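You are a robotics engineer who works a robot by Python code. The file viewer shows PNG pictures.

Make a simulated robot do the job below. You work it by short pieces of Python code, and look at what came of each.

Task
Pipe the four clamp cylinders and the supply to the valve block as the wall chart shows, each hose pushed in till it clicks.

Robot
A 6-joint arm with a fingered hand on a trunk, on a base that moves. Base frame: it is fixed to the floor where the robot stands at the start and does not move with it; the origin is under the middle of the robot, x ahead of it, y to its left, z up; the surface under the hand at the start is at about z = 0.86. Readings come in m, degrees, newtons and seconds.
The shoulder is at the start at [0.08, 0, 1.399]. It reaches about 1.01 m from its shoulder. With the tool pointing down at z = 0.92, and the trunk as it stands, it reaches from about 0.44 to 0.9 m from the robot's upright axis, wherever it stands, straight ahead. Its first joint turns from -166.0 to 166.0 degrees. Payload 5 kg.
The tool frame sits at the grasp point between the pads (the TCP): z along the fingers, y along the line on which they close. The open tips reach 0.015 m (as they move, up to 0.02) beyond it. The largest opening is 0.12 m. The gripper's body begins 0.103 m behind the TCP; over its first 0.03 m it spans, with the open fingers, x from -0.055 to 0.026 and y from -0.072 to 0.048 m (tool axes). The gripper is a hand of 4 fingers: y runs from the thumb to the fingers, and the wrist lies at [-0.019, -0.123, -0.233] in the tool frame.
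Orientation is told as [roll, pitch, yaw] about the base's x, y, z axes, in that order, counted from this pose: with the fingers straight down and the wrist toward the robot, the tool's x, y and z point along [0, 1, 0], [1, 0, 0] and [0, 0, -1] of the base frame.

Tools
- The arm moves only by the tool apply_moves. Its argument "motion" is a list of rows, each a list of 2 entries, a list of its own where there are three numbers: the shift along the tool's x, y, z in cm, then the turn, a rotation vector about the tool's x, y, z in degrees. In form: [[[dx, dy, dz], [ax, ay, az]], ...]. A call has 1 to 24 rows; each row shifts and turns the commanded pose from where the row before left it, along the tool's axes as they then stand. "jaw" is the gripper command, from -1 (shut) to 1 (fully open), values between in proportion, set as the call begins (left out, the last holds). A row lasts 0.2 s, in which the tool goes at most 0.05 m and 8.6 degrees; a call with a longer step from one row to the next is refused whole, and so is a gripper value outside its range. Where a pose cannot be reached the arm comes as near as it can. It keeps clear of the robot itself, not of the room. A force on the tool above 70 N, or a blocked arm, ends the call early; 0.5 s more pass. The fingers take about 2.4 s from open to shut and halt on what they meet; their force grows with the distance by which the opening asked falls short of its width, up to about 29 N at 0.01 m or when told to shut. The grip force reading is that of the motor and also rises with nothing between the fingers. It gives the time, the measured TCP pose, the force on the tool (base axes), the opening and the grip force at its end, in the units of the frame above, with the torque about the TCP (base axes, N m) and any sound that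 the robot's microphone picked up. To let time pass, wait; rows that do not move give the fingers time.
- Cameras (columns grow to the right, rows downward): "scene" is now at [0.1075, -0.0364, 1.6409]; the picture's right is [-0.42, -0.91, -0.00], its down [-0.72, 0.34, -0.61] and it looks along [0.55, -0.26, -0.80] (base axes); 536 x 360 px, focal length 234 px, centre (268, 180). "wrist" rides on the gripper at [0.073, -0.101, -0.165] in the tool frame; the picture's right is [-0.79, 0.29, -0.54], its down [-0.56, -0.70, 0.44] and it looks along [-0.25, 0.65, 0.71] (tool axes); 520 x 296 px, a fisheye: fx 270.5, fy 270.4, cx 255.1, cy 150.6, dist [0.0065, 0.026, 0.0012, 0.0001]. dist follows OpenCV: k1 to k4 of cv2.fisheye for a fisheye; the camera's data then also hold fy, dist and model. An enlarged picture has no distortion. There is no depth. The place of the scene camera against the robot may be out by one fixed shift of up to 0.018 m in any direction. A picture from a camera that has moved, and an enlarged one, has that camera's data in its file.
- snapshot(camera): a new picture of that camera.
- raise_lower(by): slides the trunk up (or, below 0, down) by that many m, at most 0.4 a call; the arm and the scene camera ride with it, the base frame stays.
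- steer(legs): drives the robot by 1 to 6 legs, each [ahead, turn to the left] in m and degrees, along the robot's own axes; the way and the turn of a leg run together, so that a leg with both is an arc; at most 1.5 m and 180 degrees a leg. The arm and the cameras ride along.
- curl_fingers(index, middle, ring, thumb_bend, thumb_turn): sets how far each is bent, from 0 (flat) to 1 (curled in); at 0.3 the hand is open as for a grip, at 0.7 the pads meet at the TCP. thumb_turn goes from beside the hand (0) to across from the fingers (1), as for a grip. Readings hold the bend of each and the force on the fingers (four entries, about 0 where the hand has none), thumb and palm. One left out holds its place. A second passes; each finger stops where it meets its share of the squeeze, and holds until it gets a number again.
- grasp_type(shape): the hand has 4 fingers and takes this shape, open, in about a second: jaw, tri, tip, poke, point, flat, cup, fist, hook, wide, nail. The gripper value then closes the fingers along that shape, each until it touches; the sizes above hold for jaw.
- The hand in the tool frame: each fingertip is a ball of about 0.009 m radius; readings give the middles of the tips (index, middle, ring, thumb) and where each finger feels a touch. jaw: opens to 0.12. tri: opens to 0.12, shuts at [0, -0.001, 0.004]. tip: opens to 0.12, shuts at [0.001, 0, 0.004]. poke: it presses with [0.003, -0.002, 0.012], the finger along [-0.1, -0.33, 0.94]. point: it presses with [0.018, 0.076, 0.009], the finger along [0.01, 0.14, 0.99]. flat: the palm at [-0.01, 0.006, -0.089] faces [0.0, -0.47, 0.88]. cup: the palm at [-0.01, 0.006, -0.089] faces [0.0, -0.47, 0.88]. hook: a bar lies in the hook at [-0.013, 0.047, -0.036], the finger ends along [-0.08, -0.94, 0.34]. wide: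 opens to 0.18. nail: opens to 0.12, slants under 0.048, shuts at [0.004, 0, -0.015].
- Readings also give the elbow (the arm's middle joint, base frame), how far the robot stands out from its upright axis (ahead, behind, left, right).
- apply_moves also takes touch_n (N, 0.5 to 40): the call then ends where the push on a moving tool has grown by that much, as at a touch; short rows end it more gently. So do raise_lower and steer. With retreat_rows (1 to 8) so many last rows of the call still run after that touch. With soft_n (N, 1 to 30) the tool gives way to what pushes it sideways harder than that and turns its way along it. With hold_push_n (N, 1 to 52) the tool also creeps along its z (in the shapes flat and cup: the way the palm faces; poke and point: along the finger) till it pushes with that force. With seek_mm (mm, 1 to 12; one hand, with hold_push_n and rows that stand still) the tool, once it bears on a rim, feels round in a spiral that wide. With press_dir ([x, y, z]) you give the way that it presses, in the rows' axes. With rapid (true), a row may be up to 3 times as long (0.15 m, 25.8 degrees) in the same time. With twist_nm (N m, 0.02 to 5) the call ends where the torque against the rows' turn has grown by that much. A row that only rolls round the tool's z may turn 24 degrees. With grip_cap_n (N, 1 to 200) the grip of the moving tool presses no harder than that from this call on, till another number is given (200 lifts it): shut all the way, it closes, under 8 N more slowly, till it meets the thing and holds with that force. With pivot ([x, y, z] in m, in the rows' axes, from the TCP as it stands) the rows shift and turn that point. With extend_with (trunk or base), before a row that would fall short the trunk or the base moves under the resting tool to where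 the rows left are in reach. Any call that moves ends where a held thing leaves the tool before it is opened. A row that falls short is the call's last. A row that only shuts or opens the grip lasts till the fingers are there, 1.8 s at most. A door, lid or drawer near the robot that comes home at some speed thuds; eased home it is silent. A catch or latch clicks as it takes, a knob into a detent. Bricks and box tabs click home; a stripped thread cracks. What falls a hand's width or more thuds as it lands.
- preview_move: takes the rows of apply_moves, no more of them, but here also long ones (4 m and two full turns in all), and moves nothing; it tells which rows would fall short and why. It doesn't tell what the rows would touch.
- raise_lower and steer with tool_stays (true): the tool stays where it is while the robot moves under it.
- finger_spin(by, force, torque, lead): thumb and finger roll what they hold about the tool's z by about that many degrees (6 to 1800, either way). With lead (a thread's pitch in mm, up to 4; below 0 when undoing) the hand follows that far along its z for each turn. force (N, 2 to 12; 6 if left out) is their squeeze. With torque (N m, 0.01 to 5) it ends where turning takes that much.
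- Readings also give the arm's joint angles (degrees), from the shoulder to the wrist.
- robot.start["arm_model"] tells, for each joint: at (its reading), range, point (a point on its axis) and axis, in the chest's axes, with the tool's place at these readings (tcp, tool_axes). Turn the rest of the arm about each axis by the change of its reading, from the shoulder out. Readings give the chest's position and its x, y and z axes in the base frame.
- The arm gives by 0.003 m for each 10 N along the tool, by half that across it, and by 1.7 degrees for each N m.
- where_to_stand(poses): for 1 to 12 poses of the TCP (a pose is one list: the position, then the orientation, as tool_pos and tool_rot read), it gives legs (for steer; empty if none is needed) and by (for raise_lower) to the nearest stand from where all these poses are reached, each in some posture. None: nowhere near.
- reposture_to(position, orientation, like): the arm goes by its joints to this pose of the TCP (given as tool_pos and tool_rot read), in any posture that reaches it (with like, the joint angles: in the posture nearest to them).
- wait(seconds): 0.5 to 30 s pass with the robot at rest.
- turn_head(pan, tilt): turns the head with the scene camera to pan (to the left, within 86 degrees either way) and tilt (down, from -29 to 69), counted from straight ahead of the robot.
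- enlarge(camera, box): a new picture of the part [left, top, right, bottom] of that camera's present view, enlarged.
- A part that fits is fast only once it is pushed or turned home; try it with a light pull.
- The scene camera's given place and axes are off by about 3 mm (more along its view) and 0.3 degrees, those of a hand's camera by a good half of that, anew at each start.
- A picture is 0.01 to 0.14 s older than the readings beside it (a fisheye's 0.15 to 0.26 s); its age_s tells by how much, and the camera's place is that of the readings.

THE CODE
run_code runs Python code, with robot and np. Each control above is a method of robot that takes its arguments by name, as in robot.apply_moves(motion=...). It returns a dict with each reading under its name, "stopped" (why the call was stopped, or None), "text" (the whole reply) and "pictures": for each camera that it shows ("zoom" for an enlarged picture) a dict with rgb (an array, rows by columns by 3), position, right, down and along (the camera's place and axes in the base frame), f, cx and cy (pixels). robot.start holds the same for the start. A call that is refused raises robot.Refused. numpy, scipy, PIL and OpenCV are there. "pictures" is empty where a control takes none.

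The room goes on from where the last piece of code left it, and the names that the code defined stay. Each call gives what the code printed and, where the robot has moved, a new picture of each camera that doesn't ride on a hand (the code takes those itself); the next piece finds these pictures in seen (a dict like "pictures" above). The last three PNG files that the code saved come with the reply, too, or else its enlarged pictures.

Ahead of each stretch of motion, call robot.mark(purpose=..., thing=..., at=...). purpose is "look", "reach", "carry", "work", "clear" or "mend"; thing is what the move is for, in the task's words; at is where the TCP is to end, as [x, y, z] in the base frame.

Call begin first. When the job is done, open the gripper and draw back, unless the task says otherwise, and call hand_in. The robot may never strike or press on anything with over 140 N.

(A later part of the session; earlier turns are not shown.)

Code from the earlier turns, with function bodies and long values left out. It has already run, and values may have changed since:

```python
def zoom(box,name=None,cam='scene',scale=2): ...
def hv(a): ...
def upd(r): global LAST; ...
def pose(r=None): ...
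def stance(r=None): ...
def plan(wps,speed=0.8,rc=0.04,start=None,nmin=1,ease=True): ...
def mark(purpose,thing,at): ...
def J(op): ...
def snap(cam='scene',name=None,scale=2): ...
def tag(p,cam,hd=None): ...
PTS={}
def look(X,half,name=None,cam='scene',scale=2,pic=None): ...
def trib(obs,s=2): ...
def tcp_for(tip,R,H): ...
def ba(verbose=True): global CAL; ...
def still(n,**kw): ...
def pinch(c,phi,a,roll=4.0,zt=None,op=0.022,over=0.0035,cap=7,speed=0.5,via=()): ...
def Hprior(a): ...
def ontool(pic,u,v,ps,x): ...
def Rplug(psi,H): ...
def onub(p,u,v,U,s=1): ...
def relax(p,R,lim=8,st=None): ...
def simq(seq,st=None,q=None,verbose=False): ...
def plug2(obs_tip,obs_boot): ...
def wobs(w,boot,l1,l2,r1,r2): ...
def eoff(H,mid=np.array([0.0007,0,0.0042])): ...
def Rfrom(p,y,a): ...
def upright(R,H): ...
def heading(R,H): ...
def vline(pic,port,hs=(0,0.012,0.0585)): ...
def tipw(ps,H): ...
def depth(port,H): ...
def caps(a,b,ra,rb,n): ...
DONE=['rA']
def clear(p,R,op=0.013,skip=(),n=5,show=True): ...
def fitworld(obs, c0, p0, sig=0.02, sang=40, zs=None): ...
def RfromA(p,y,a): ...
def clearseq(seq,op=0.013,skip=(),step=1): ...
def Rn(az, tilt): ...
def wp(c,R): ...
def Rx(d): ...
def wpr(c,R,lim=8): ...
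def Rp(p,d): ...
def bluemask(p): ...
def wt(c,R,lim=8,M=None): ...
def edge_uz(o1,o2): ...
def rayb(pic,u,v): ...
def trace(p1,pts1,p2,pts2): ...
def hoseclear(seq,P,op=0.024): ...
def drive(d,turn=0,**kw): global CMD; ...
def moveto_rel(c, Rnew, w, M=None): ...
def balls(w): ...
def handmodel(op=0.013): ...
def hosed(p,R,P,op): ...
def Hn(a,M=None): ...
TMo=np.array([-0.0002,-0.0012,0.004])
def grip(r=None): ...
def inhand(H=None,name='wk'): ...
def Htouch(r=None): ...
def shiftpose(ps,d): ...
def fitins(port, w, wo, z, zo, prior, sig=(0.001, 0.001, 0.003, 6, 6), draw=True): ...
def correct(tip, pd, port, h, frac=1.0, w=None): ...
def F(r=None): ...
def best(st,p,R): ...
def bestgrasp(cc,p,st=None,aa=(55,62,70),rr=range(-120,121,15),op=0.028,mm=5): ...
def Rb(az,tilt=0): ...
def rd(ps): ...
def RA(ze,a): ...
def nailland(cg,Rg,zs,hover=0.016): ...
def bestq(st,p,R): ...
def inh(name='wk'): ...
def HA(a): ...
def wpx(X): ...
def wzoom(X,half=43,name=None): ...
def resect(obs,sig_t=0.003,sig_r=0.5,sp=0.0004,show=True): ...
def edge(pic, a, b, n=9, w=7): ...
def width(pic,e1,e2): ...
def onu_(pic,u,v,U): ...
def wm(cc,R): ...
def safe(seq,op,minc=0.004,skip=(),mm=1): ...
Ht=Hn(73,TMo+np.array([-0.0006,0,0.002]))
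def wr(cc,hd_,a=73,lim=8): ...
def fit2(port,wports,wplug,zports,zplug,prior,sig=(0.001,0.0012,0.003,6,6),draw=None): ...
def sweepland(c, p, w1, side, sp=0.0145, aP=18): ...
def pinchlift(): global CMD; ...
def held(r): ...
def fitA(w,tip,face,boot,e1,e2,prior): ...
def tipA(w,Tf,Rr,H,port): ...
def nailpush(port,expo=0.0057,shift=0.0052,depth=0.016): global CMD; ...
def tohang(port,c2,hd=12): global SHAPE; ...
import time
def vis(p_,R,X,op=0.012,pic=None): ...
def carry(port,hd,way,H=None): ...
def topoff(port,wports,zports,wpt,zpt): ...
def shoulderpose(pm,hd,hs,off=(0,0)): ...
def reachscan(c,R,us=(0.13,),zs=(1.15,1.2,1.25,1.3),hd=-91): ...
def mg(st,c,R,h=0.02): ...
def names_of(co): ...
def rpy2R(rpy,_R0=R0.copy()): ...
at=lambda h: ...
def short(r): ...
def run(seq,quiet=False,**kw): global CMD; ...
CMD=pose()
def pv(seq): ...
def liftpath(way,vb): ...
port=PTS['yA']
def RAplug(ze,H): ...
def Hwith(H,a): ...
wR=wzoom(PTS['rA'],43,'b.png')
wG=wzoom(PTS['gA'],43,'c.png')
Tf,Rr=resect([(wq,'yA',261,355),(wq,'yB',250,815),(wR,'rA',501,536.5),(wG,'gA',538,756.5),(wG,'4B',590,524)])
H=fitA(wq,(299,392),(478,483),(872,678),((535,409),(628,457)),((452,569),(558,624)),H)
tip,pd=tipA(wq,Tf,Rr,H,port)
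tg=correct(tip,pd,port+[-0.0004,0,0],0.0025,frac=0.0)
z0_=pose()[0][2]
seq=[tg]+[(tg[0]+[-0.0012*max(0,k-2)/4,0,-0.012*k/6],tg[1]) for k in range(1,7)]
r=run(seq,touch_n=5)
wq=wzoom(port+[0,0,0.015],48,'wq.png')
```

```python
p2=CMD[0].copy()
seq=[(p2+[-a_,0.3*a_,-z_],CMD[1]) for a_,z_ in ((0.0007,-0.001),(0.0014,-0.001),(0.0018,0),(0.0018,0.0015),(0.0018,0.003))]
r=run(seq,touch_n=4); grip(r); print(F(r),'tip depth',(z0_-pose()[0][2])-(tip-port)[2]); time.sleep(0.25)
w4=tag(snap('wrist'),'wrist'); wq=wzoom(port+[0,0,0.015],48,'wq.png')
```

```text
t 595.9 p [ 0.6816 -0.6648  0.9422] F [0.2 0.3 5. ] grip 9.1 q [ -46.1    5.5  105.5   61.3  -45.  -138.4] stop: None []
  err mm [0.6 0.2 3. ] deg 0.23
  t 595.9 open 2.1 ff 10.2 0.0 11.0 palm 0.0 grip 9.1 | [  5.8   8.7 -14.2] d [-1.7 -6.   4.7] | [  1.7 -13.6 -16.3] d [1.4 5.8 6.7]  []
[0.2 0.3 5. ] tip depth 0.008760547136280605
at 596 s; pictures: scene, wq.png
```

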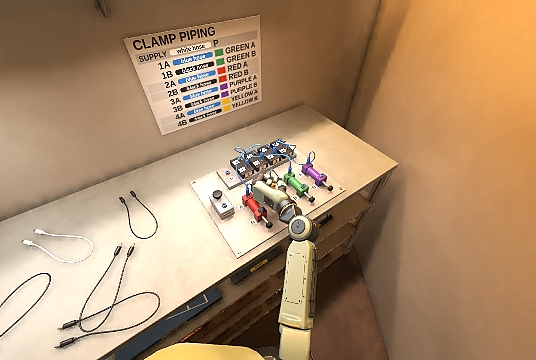

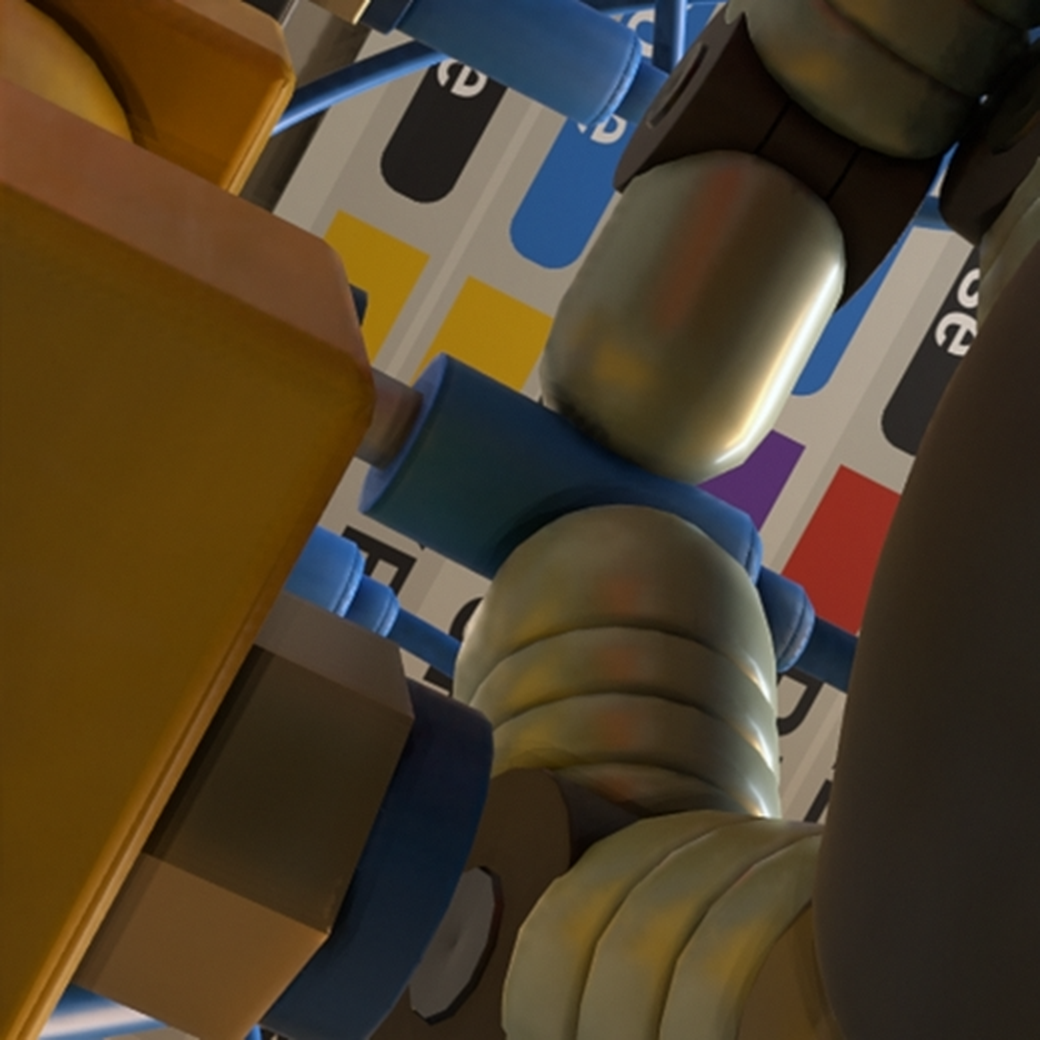

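```python
P_,R_=pose(); zh=CMD[1][:,2].copy(); zh[2]=0; zh/=np.linalg.norm(zh); yh=np.cross([0,0,1],zh)
mid=P_+R_@np.array([0.0047,-0.0016,-0.0154]); pl=P_+R_@H[0]
print('plug-mid',(pl-mid)@zh,(pl-mid)@yh,'port-mid',(port-Tf(mid))@zh,(port-Tf(mid))@yh, 'a',np.degrees(np.arcsin(-R_[2,2])))
```

```text
plug-mid 0.005248197865872468 -0.0011499970485570677 port-mid 0.007377952069552238 -2.0709519404916356e-05 a 6.889189082031842
at 596 s; pictures: none, as the robot has not moved
```

```python
r=nailpush(port,expo=0.0064,shift=0.0058,depth=0.017); time.sleep(0.25)
w4=tag(snap('wrist'),'wrist'); wq=wzoom(port+[0,0,0.02],48,'wq.png')
```

```text
t 597.0 open 23.5 ff 0.0 0.0 0.0 palm 0.0 grip 0.2 | [  3.9  22.9 -15.4] | [  2.9 -19.  -16.1]  []
rise 0.019329948354510518
  t 600.0 open 0.0 ff 1.9 0.0 0.2 palm 0.0 grip 5.3 | [  6.    6.3 -13.7] d [ 5.6 -4.7  1. ] | [  3.5 -10.7 -16.1]  []
t 601.9 p [ 0.6854 -0.6679  0.9527] F [ 2.2  2.3 19.3] grip 11.9 q [ -46.2    6.5  105.8   60.4  -45.3 -136.8] stop: None [('heard', 'snap')]
  err mm [0.1 1.1 8.2] deg 0.58
  t 601.9 open 0.0 ff 18.0 0.1 1.6 palm 0.0 grip 11.9 | [  6.9   5.6 -13.8] d [ 4.2 -4.9 -0.4] | [  1.8  -8.2 -17.7] d [9.5 0.4 2.8]  [('heard', 'snap')]
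[ 2.2  2.3 19.3] descended 0.008829948354510564
at 602 s; pictures: scene, wq.png
```

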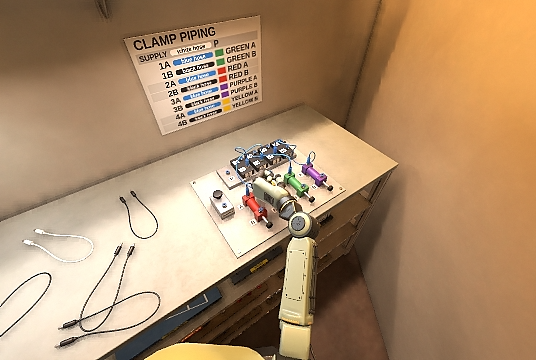

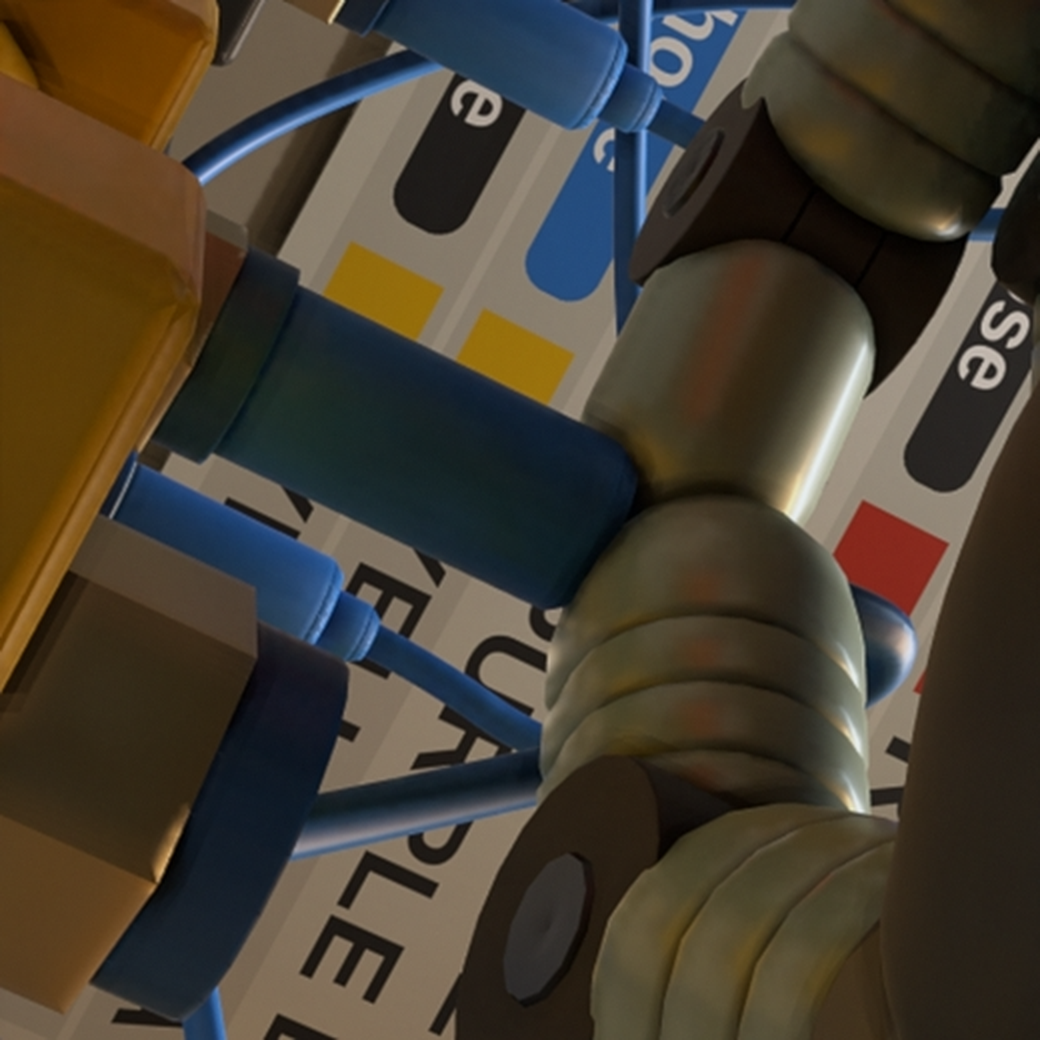

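```python
DONE.append('yA')
c2=np.array([0.485,-0.70,0.685])
r=tohang(port,c2); time.sleep(0.3)
w4=tag(snap('wrist','w4.png'),'wrist'); z1=look(np.array([0.55,-0.70,0.82]),70,'a.png')
```

```text
{'n': 23, 'margin': 3.1, 'err': 0.0, 'step': 17.6, 'elbowz': 9.0, 'wristz': 1.1, 'wall': 0.42, 'q': array([-19.9,  -8.5, 107.5,  21.6, -57.7,  13.6])}
  min clearance 30 mm index-rAplug at row 0 of 23
t 608.8 p [ 0.399  -0.7106  0.7166] F [ 0.1 -0.1  0.4] grip 0.0 q [-20.   -8.6 107.9  21.5 -58.   13.8] stop: None []
  err mm [-1.  -0.6  1.6] deg 0.12
at 610 s; pictures: scene, w4.png, a.png
```

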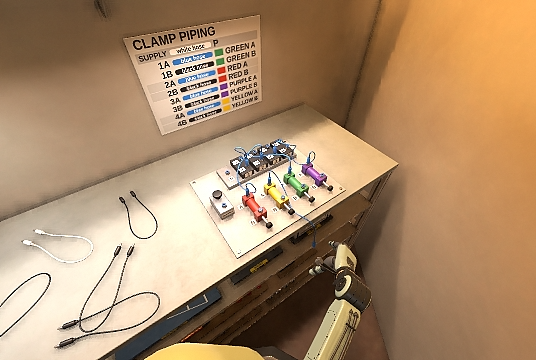

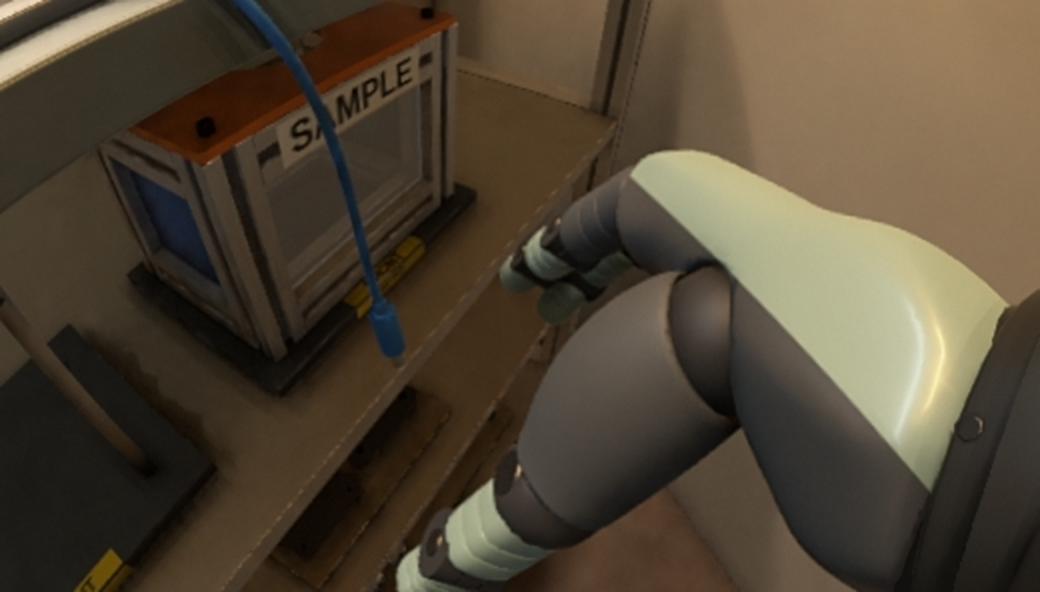

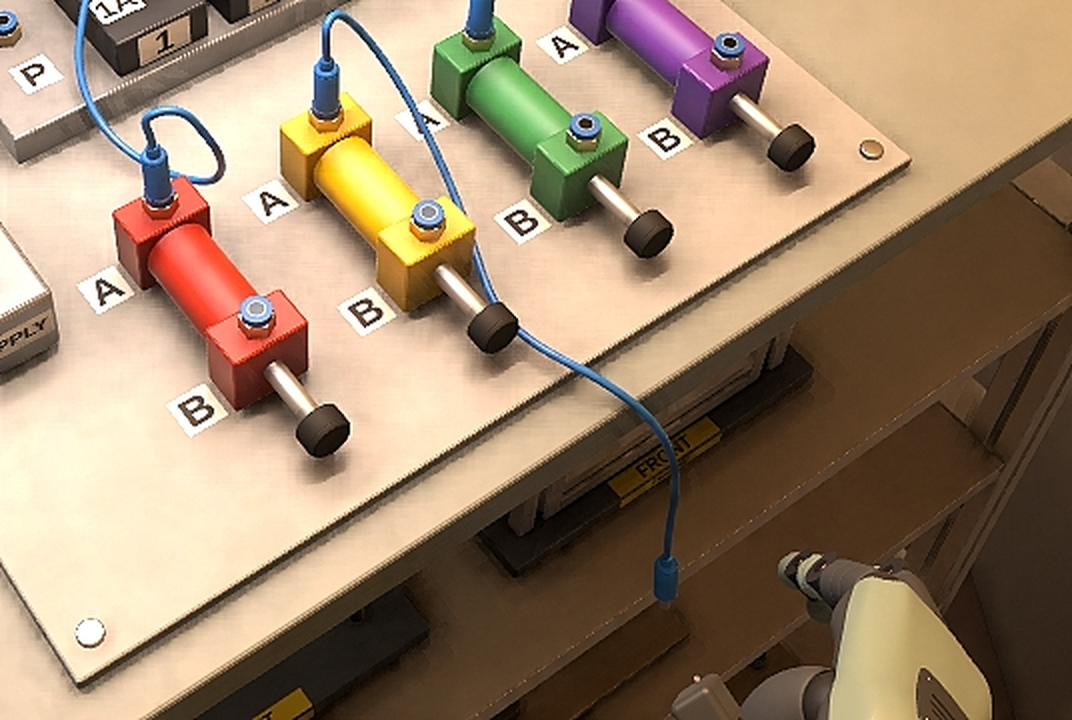

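```python
wa=tag(zoom([150,122,236,208],'wa.png',cam='wrist'),'wrist')
c0=trib([(w4,387,330),(z1,666,580)]); print(c0)
c0=np.array(c0[0] if isinstance(c0,tuple) else c0)
z3=look(c0,22,'z3.png')
```

```text
(array([ 0.4602, -0.7221,  0.7125]), array([0.001, 0.001]))
at 613 s; pictures: wa.png, z3.png
```

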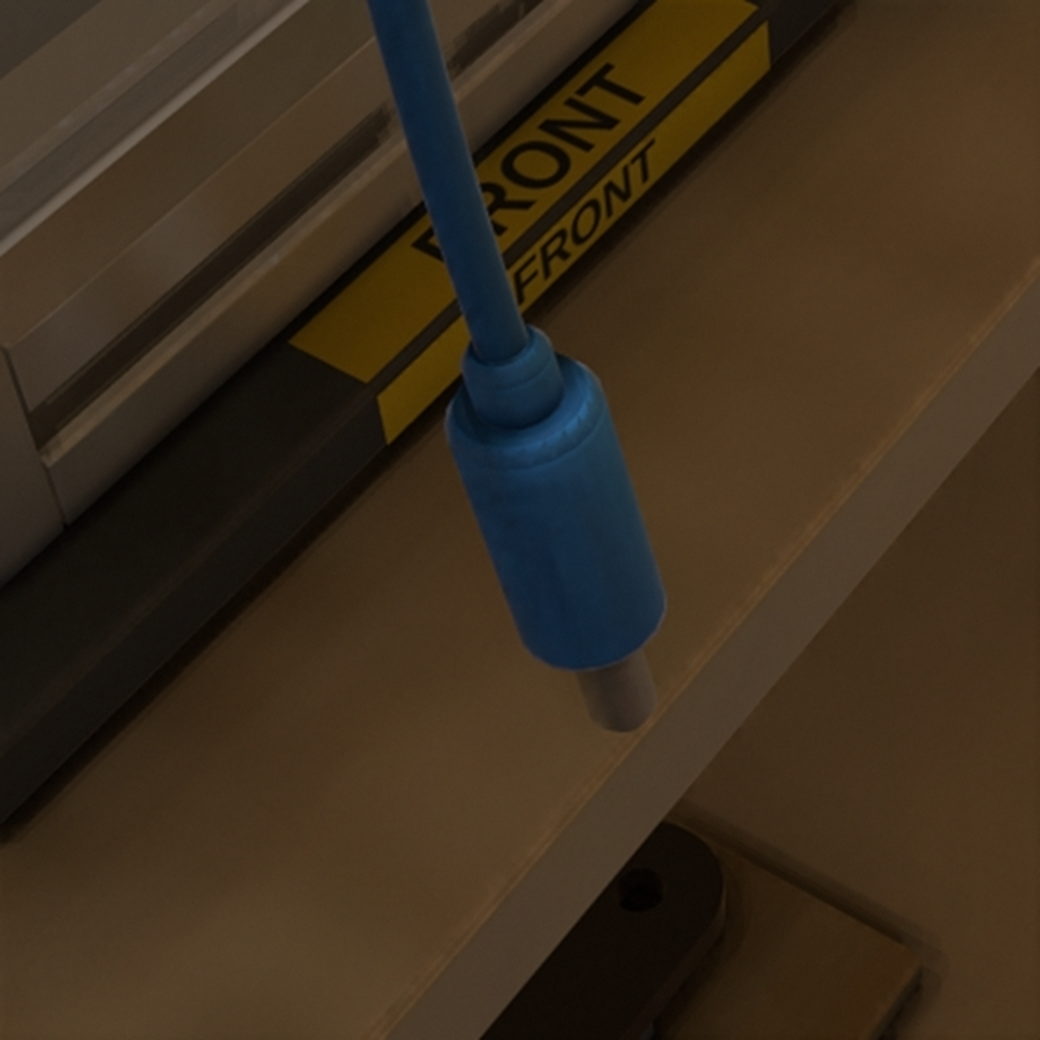

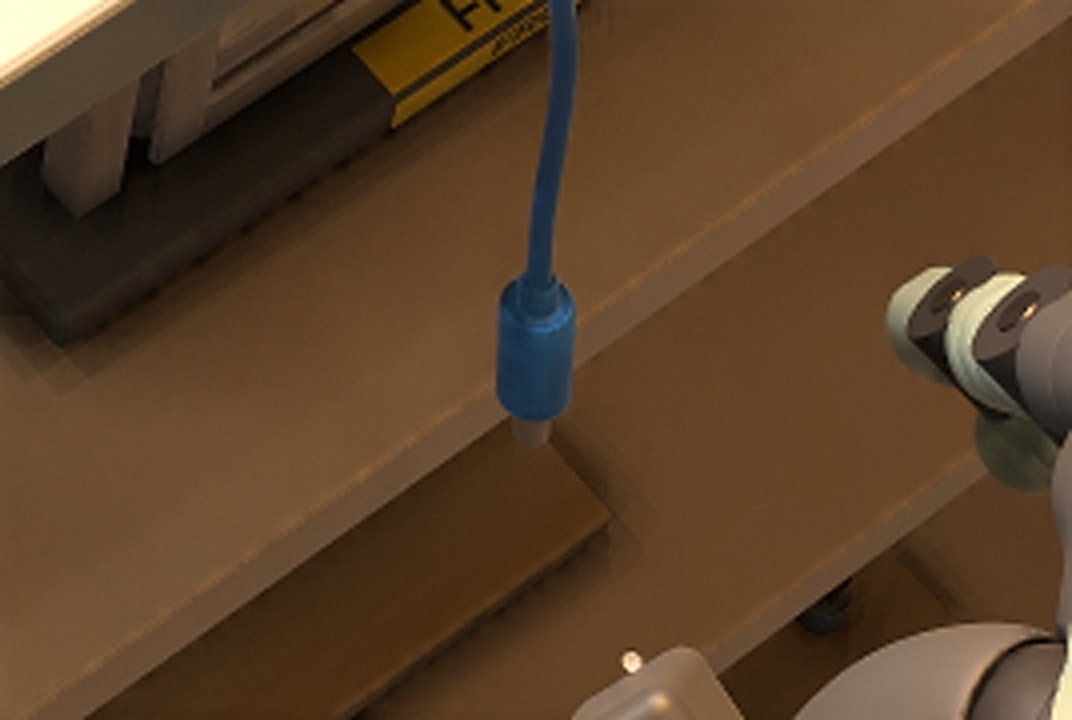

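```python
def hangobs(wa,wb,wt,ws,z3=None,zb=None,zt=None,zs=()):
    o=[(wa,'pt',*wb,0.0)]+([(wa,'pt',*wt,0.0465)] if wt else [])+[(wa,'sil',*q,0.0061) for q in ws]
    if zb: o+=[(z3,'pt',*zb,0.0)]
    if zt: o+=[(z3,'pt',*zt,0.0465)]
    return o+[(z3,'sil',*q,0.0061) for q in zs]
def hangapproach(c,p,thing,hd=12):
    Rg=Rfrom(p,hv(hd-90),60); e=hv(hd); cg=c-0.002*p
    seq=plan([wm(cg-e*0.024,Rg)],speed=0.3); safe(seq,0.05,minc=0.004)
    mark('reach',thing,cg)
    seq=seq+[seq[-1]]*max(0,8-len(seq))
    r=run(seq,jaw=J(0.028)); grip(r); return r
c,p=fitworld(hangobs(wa,(503,347),(622,705),((448,435),(522,640),(600,385),(664,595)),z3,(540,280),(532,433),((499,315),(497,390),(576,315),(571,395))),c0,[0,0,-1.])
r=hangapproach(c,p,'free end of the blue hose from yellow A'); time.sleep(0.3)
w4=tag(snap('wrist'),'wrist'); wa=wzoom(c,43,'wa.png'); z3=look(c,22,'z3.png')
```

```text
C [ 0.4658 -0.7289  0.7024] p [-0.1109 -0.0472 -0.9927] az -157.0 el -83.1 sd mm [1.2 1.4 2.4] deg [0.4 0.5] maxres 1.5
{'n': 6, 'margin': 39.2, 'err': 0.0, 'step': 3.2, 'elbowz': 9.0, 'wristz': 0.912, 'wall': 0.42, 'q': array([-28.6,  -3. , 103. ,   8.6, -56.8,  22.4])}
  min clearance 60 mm palm-table at row 5 of 6
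t 614.7 p [ 0.4416 -0.733   0.708 ] F [-0.1  0.1  0. ] grip 7.7 q [-28.8  -3.2 103.3   8.3 -56.9  22.6] stop: None []
  err mm [ 0.2  2.1 -0.1] deg 0.22
  t 614.7 open 29.9 ff 0.1 0.0 0.0 palm 0.1 grip 7.7 | [11.2 22.   5. ] | [-10.3  24.1   4. ] | [ -0.7 -25.6   2.9]  []
at 615 s; pictures: scene, wa.png, z3.png
```

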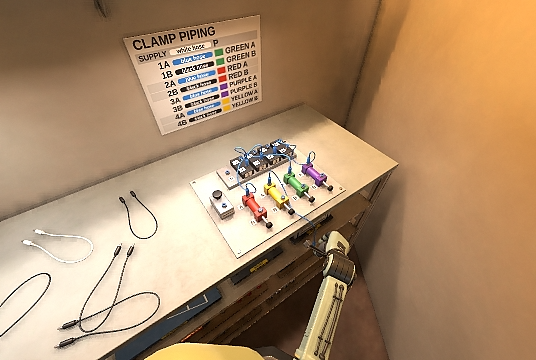

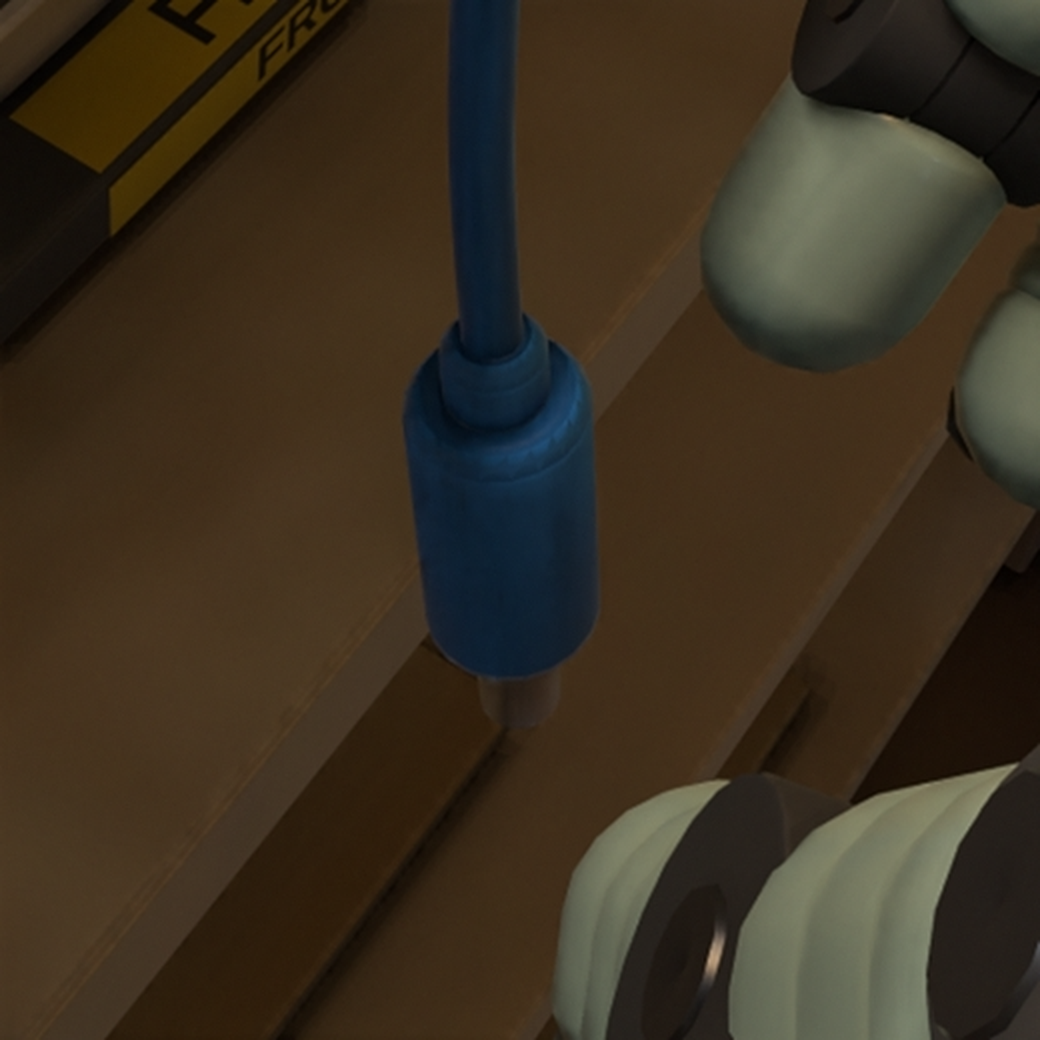

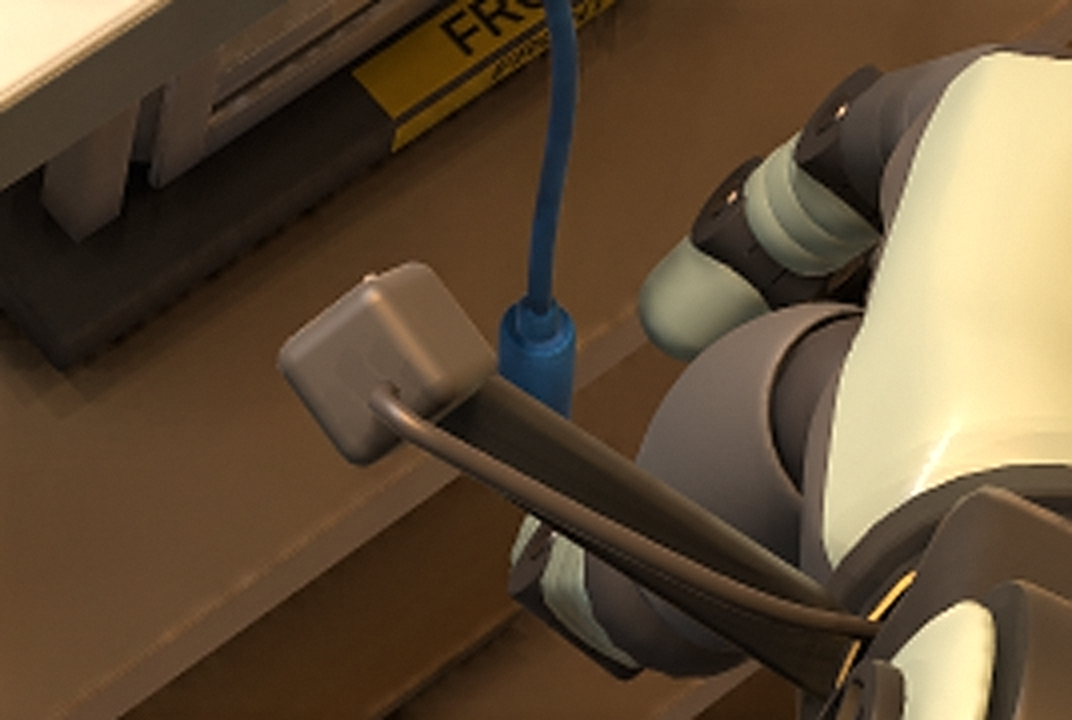

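```python
c,p=fitworld(hangobs(wa,(493,338),(520,698),((404,420),(426,615),(593,405),(599,600)),z3,(540,305),None,((499,335),(576,340),(573,400))),c,p,sig=0.003,sang=5)
def hangin(c,p,wa,hd=12):
    Rg=Rfrom(p,hv(hd-90),60); cg=c-0.002*p+hv(hd)*0.0012
    tg=moveto_rel(cg,Rg,wa,TMo); print(tg[0]-CMD[0])
    seq=plan([tg],speed=0.2); safe(seq,0.028,minc=0.004)
    r=run(seq+[seq[-1]]); time.sleep(0.3); return r
r=hangin(c,p,wa)
P60=np.array([-0.5,0,0.866]); w=inhand((TMo+0.002*P60,P60),'wk')
```

```text
C [ 0.466  -0.7282  0.7031] p [-0.1231 -0.0391 -0.9916] az -162.4 el -82.6 sd mm [0.8 1.1 2. ] deg [0.5 0.4] maxres 1.9
[0.0245 0.004  0.0005]
{'n': 4, 'margin': 43.9, 'err': 0.0, 'step': 1.7, 'elbowz': 9.0, 'wristz': 0.915, 'wall': 0.446, 'q': array([-32.5,  -1.4, 101.8,   4.8, -57.4,  27.1])}
  min clearance 35 mm palm-table at row 3 of 4
t 615.9 p [ 0.4649 -0.7306  0.7085] F [-0.3  0.4  0.9] grip 0.1 q [-32.7  -1.3 101.8   4.7 -57.9  27.2] stop: None []
  err mm [-1.   0.5 -0.1] deg 0.31
at 616 s; pictures: scene, wk.png, wko.png
```

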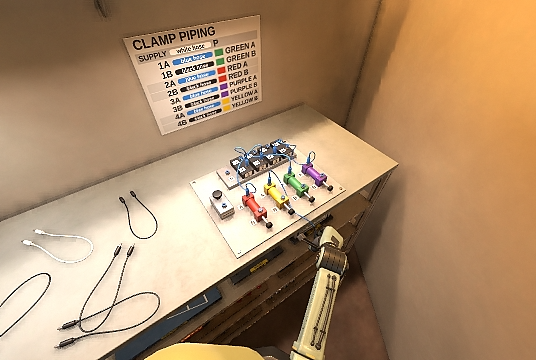

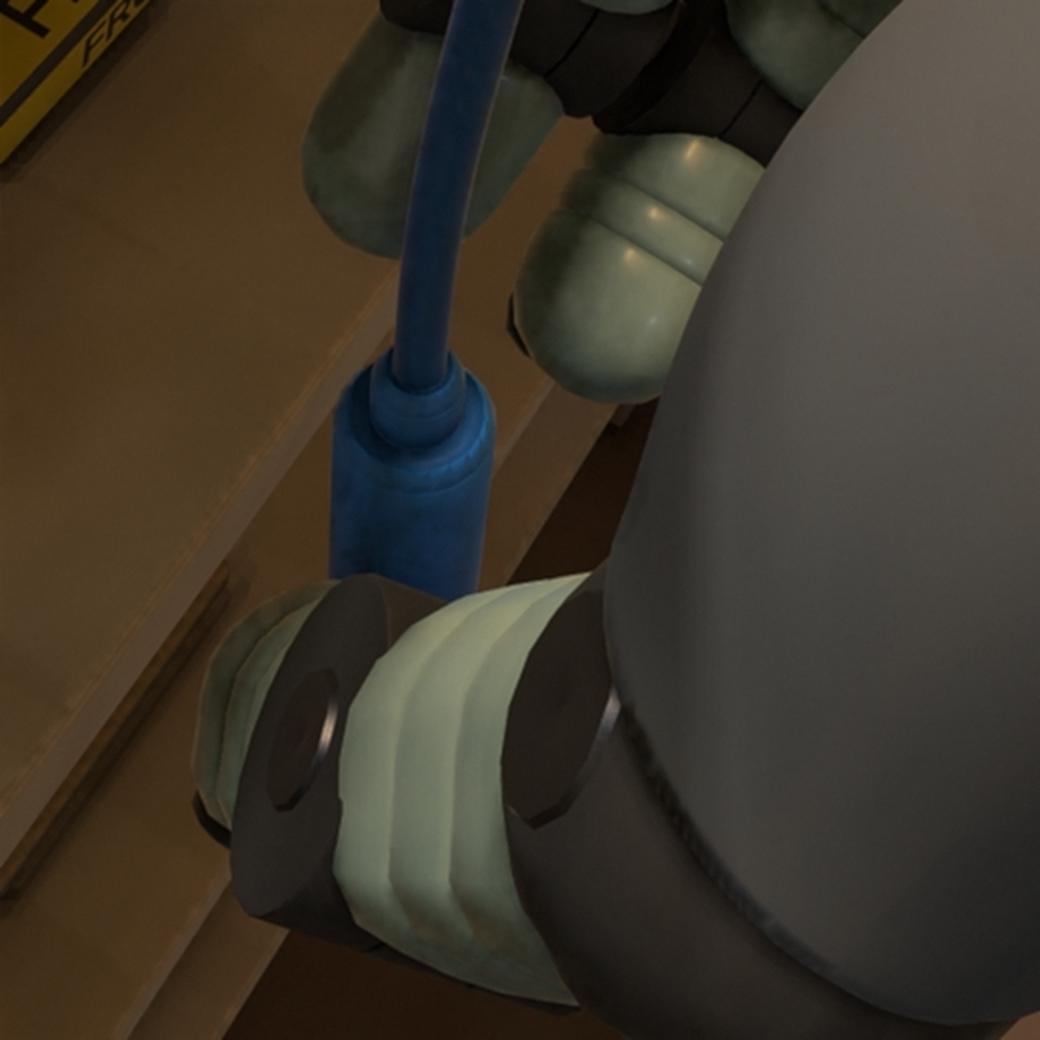

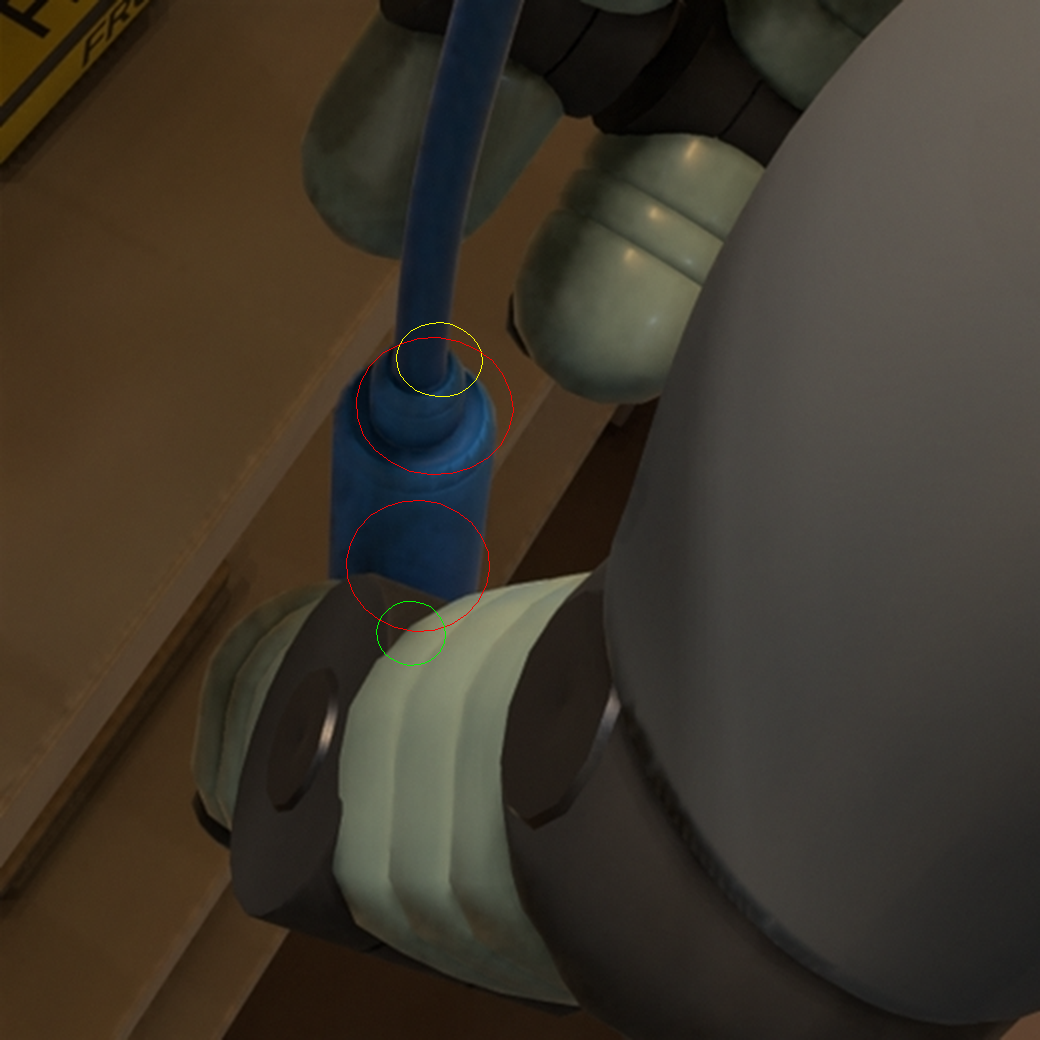

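```python
tg=(CMD[0]+hv(12)*0.0013,CMD[1])
r=run([tg]*3,jaw=-1,grip_cap_n=12); r=still(3); grip(r); time.sleep(0.2); w=inhand(Ht,'wk')
port=PTS['4A']; z1=look(np.array([0.77,-0.80,0.95]),45,'a.png')
st=stance()
for vb in (st[1],-0.34,-0.42,-0.5):
    print(round(vb,2),[(hd,(best((st[0],vb,st[2],st[3]),tcp_for(port+[0,0,0.02],Rplug(hd,Ht),Ht),Rplug(hd,Ht)) or [None])[0]) for hd in (40,60,80,100,115,130)])
```

```text
t 617.0 p [ 0.4672 -0.7289  0.7088] F [ 0.1  0.  -0.4] grip 0.1 q [-32.8  -1.2 101.8   4.6 -57.8  27.4] stop: None []
  err mm [0.  2.  0.2] deg 0.17
  t 618.1 open 4.1 ff 4.4 7.8 9.2 palm 0.1 grip 12.0 | [11.4  5.6  4.2] d [-5.8 -1.8 -3.8] | [-10.9  10.5   4.6] d [ 4.8 -4.2  1. ] | [  1.2 -11.2   3.5] d [-1.2  8.6 -0.8]  []
-0.24 [(40, 46), (60, 21), (80, None), (100, None), (115, None), (130, None)]
-0.34 [(40, 34), (60, 34), (80, 34), (100, None), (115, None), (130, None)]
-0.42 [(40, 28), (60, 28), (80, 27), (100, 25), (115, None), (130, None)]
-0.5 [(40, 24), (60, 24), (80, 23), (100, 19), (115, 17), (130, 14)]
at 618 s; pictures: scene, wk.png, wko.png, a.png
```

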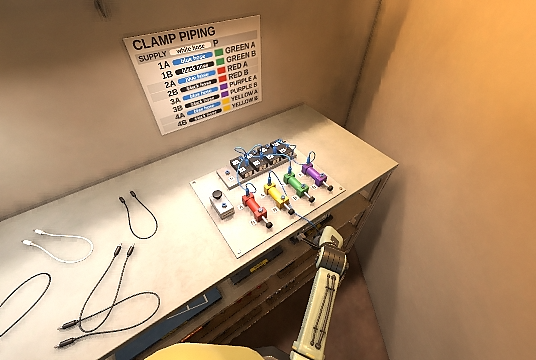

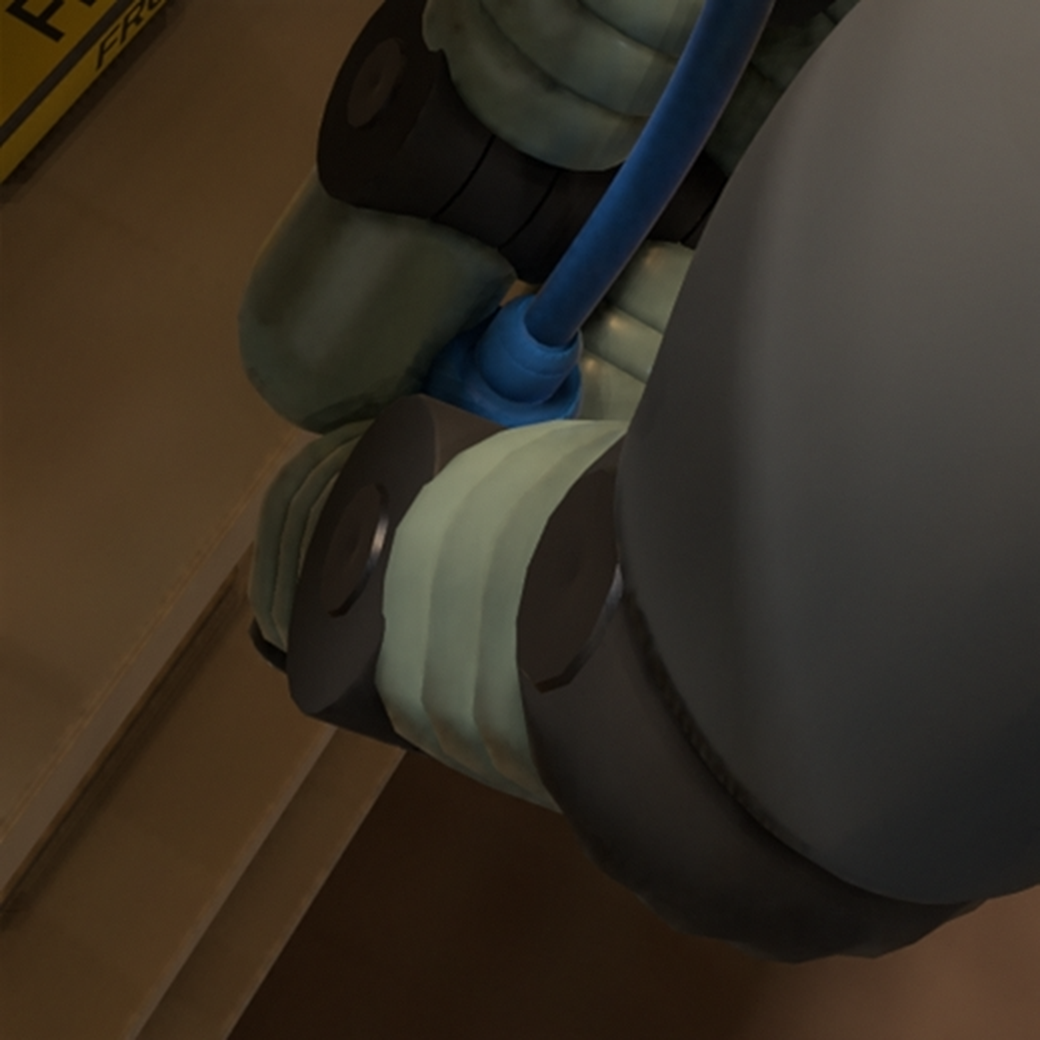

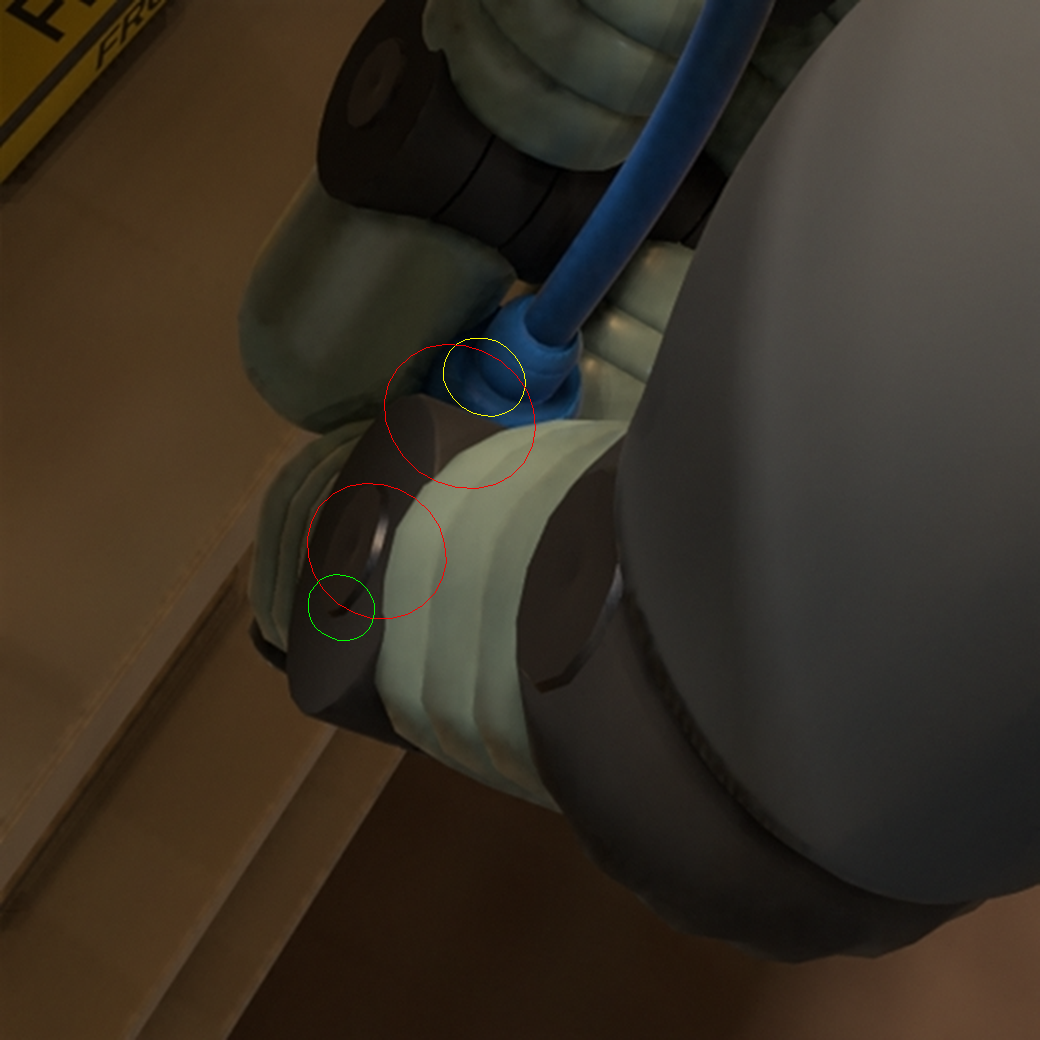

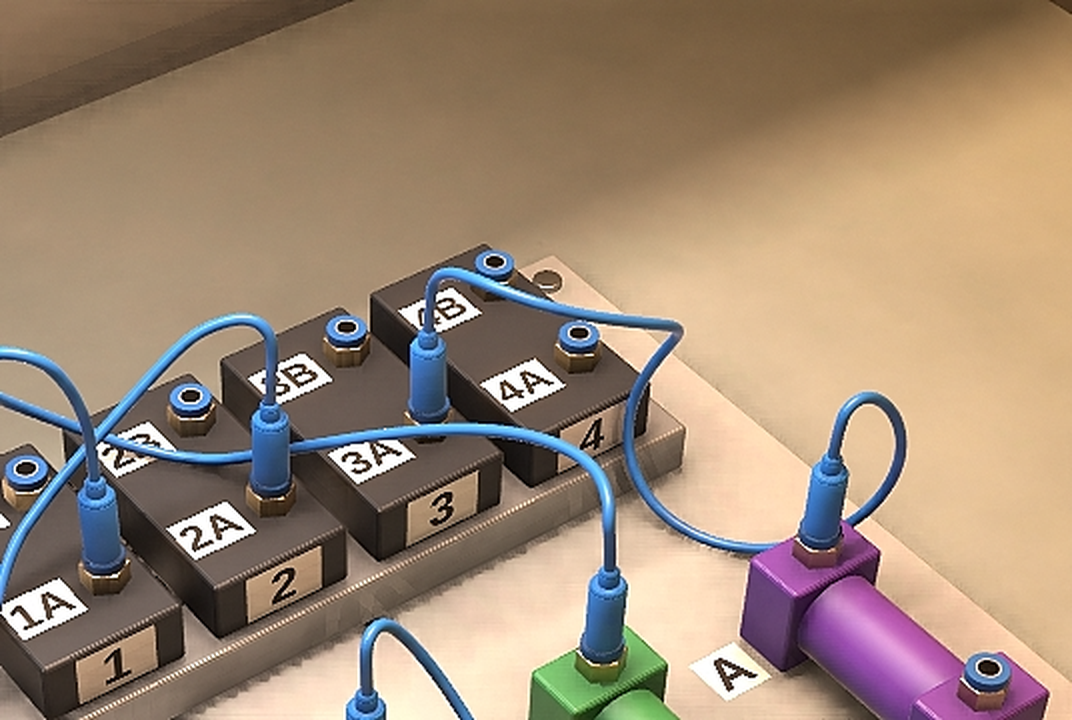

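```python
Hg=(np.array([-0.0012,0.0005,0.006]),np.array([-0.24,-0.12,0.963])); Hg=(Hg[0],Hg[1]/np.linalg.norm(Hg[1]))
W=[(CMD[0]+[-0.045,-0.003,0.012],CMD[1]),wr([0.42,-0.72,0.92],20,68),wr([0.50,-0.67,1.10],35,73),wr([0.62,-0.60,1.15],55,73)]
seq=plan(W,speed=0.75,rc=0.05); safe(seq,0.012,minc=0.008); pv(seq)
mark('carry','free end of the blue hose to valve port 4A',port+[0,0,0.05])
r=run(seq); grip(r)
r=drive(0.26); grip(r)
upd(robot.turn_head(pan=64,tilt=47))
z1=look(np.array([0.72,-0.78,0.98]),75,'a.png')
```

```text
{'n': 18, 'margin': 4.2, 'err': 0.0, 'step': 6.9, 'elbowz': 9.0, 'wristz': 1.304, 'wall': 0.421, 'q': array([ -46.4,   33.5,  133.7,   24.3, -106.9,   19. ])}
  min clearance 44 mm palm-table at row 0 of 18
every row is in reach
t 622.2 p [ 0.6188 -0.6015  1.1527] F [-0.4  0.1 -0.2] grip 11.7 q [ -46.5   33.5  133.5   24.2 -106.7   18.8] stop: None []
  err mm [-0.2 -0.5 -1.2] deg 0.09
  t 622.2 open 4.0 ff 2.6 8.8 8.3 palm 0.1 grip 11.7 | [11.7  3.7  3.7] d [-6.5  0.9 -4.2] | [-10.9  10.5   4.6] d [ 4.3 -4.1  0.7] | [ -0.6 -10.6   2.3] d [-0.5  7.6  0.4]  []
  stance [  0.135  -0.5   -89.844   1.3  ] None t 624.7
  t 624.7 open 4.1 ff 0.7 7.3 6.6 palm 0.1 grip 8.5 | [11.7  3.7  3.7] d [-6.8  0.6 -3.6] | [-12.7   9.1   3.5] d [ 5.1 -3.3  1.5] | [  0.2 -11.4   3.1] d [-2.6  6.9 -0.3]  []
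at 626 s; pictures: scene, a.png
```

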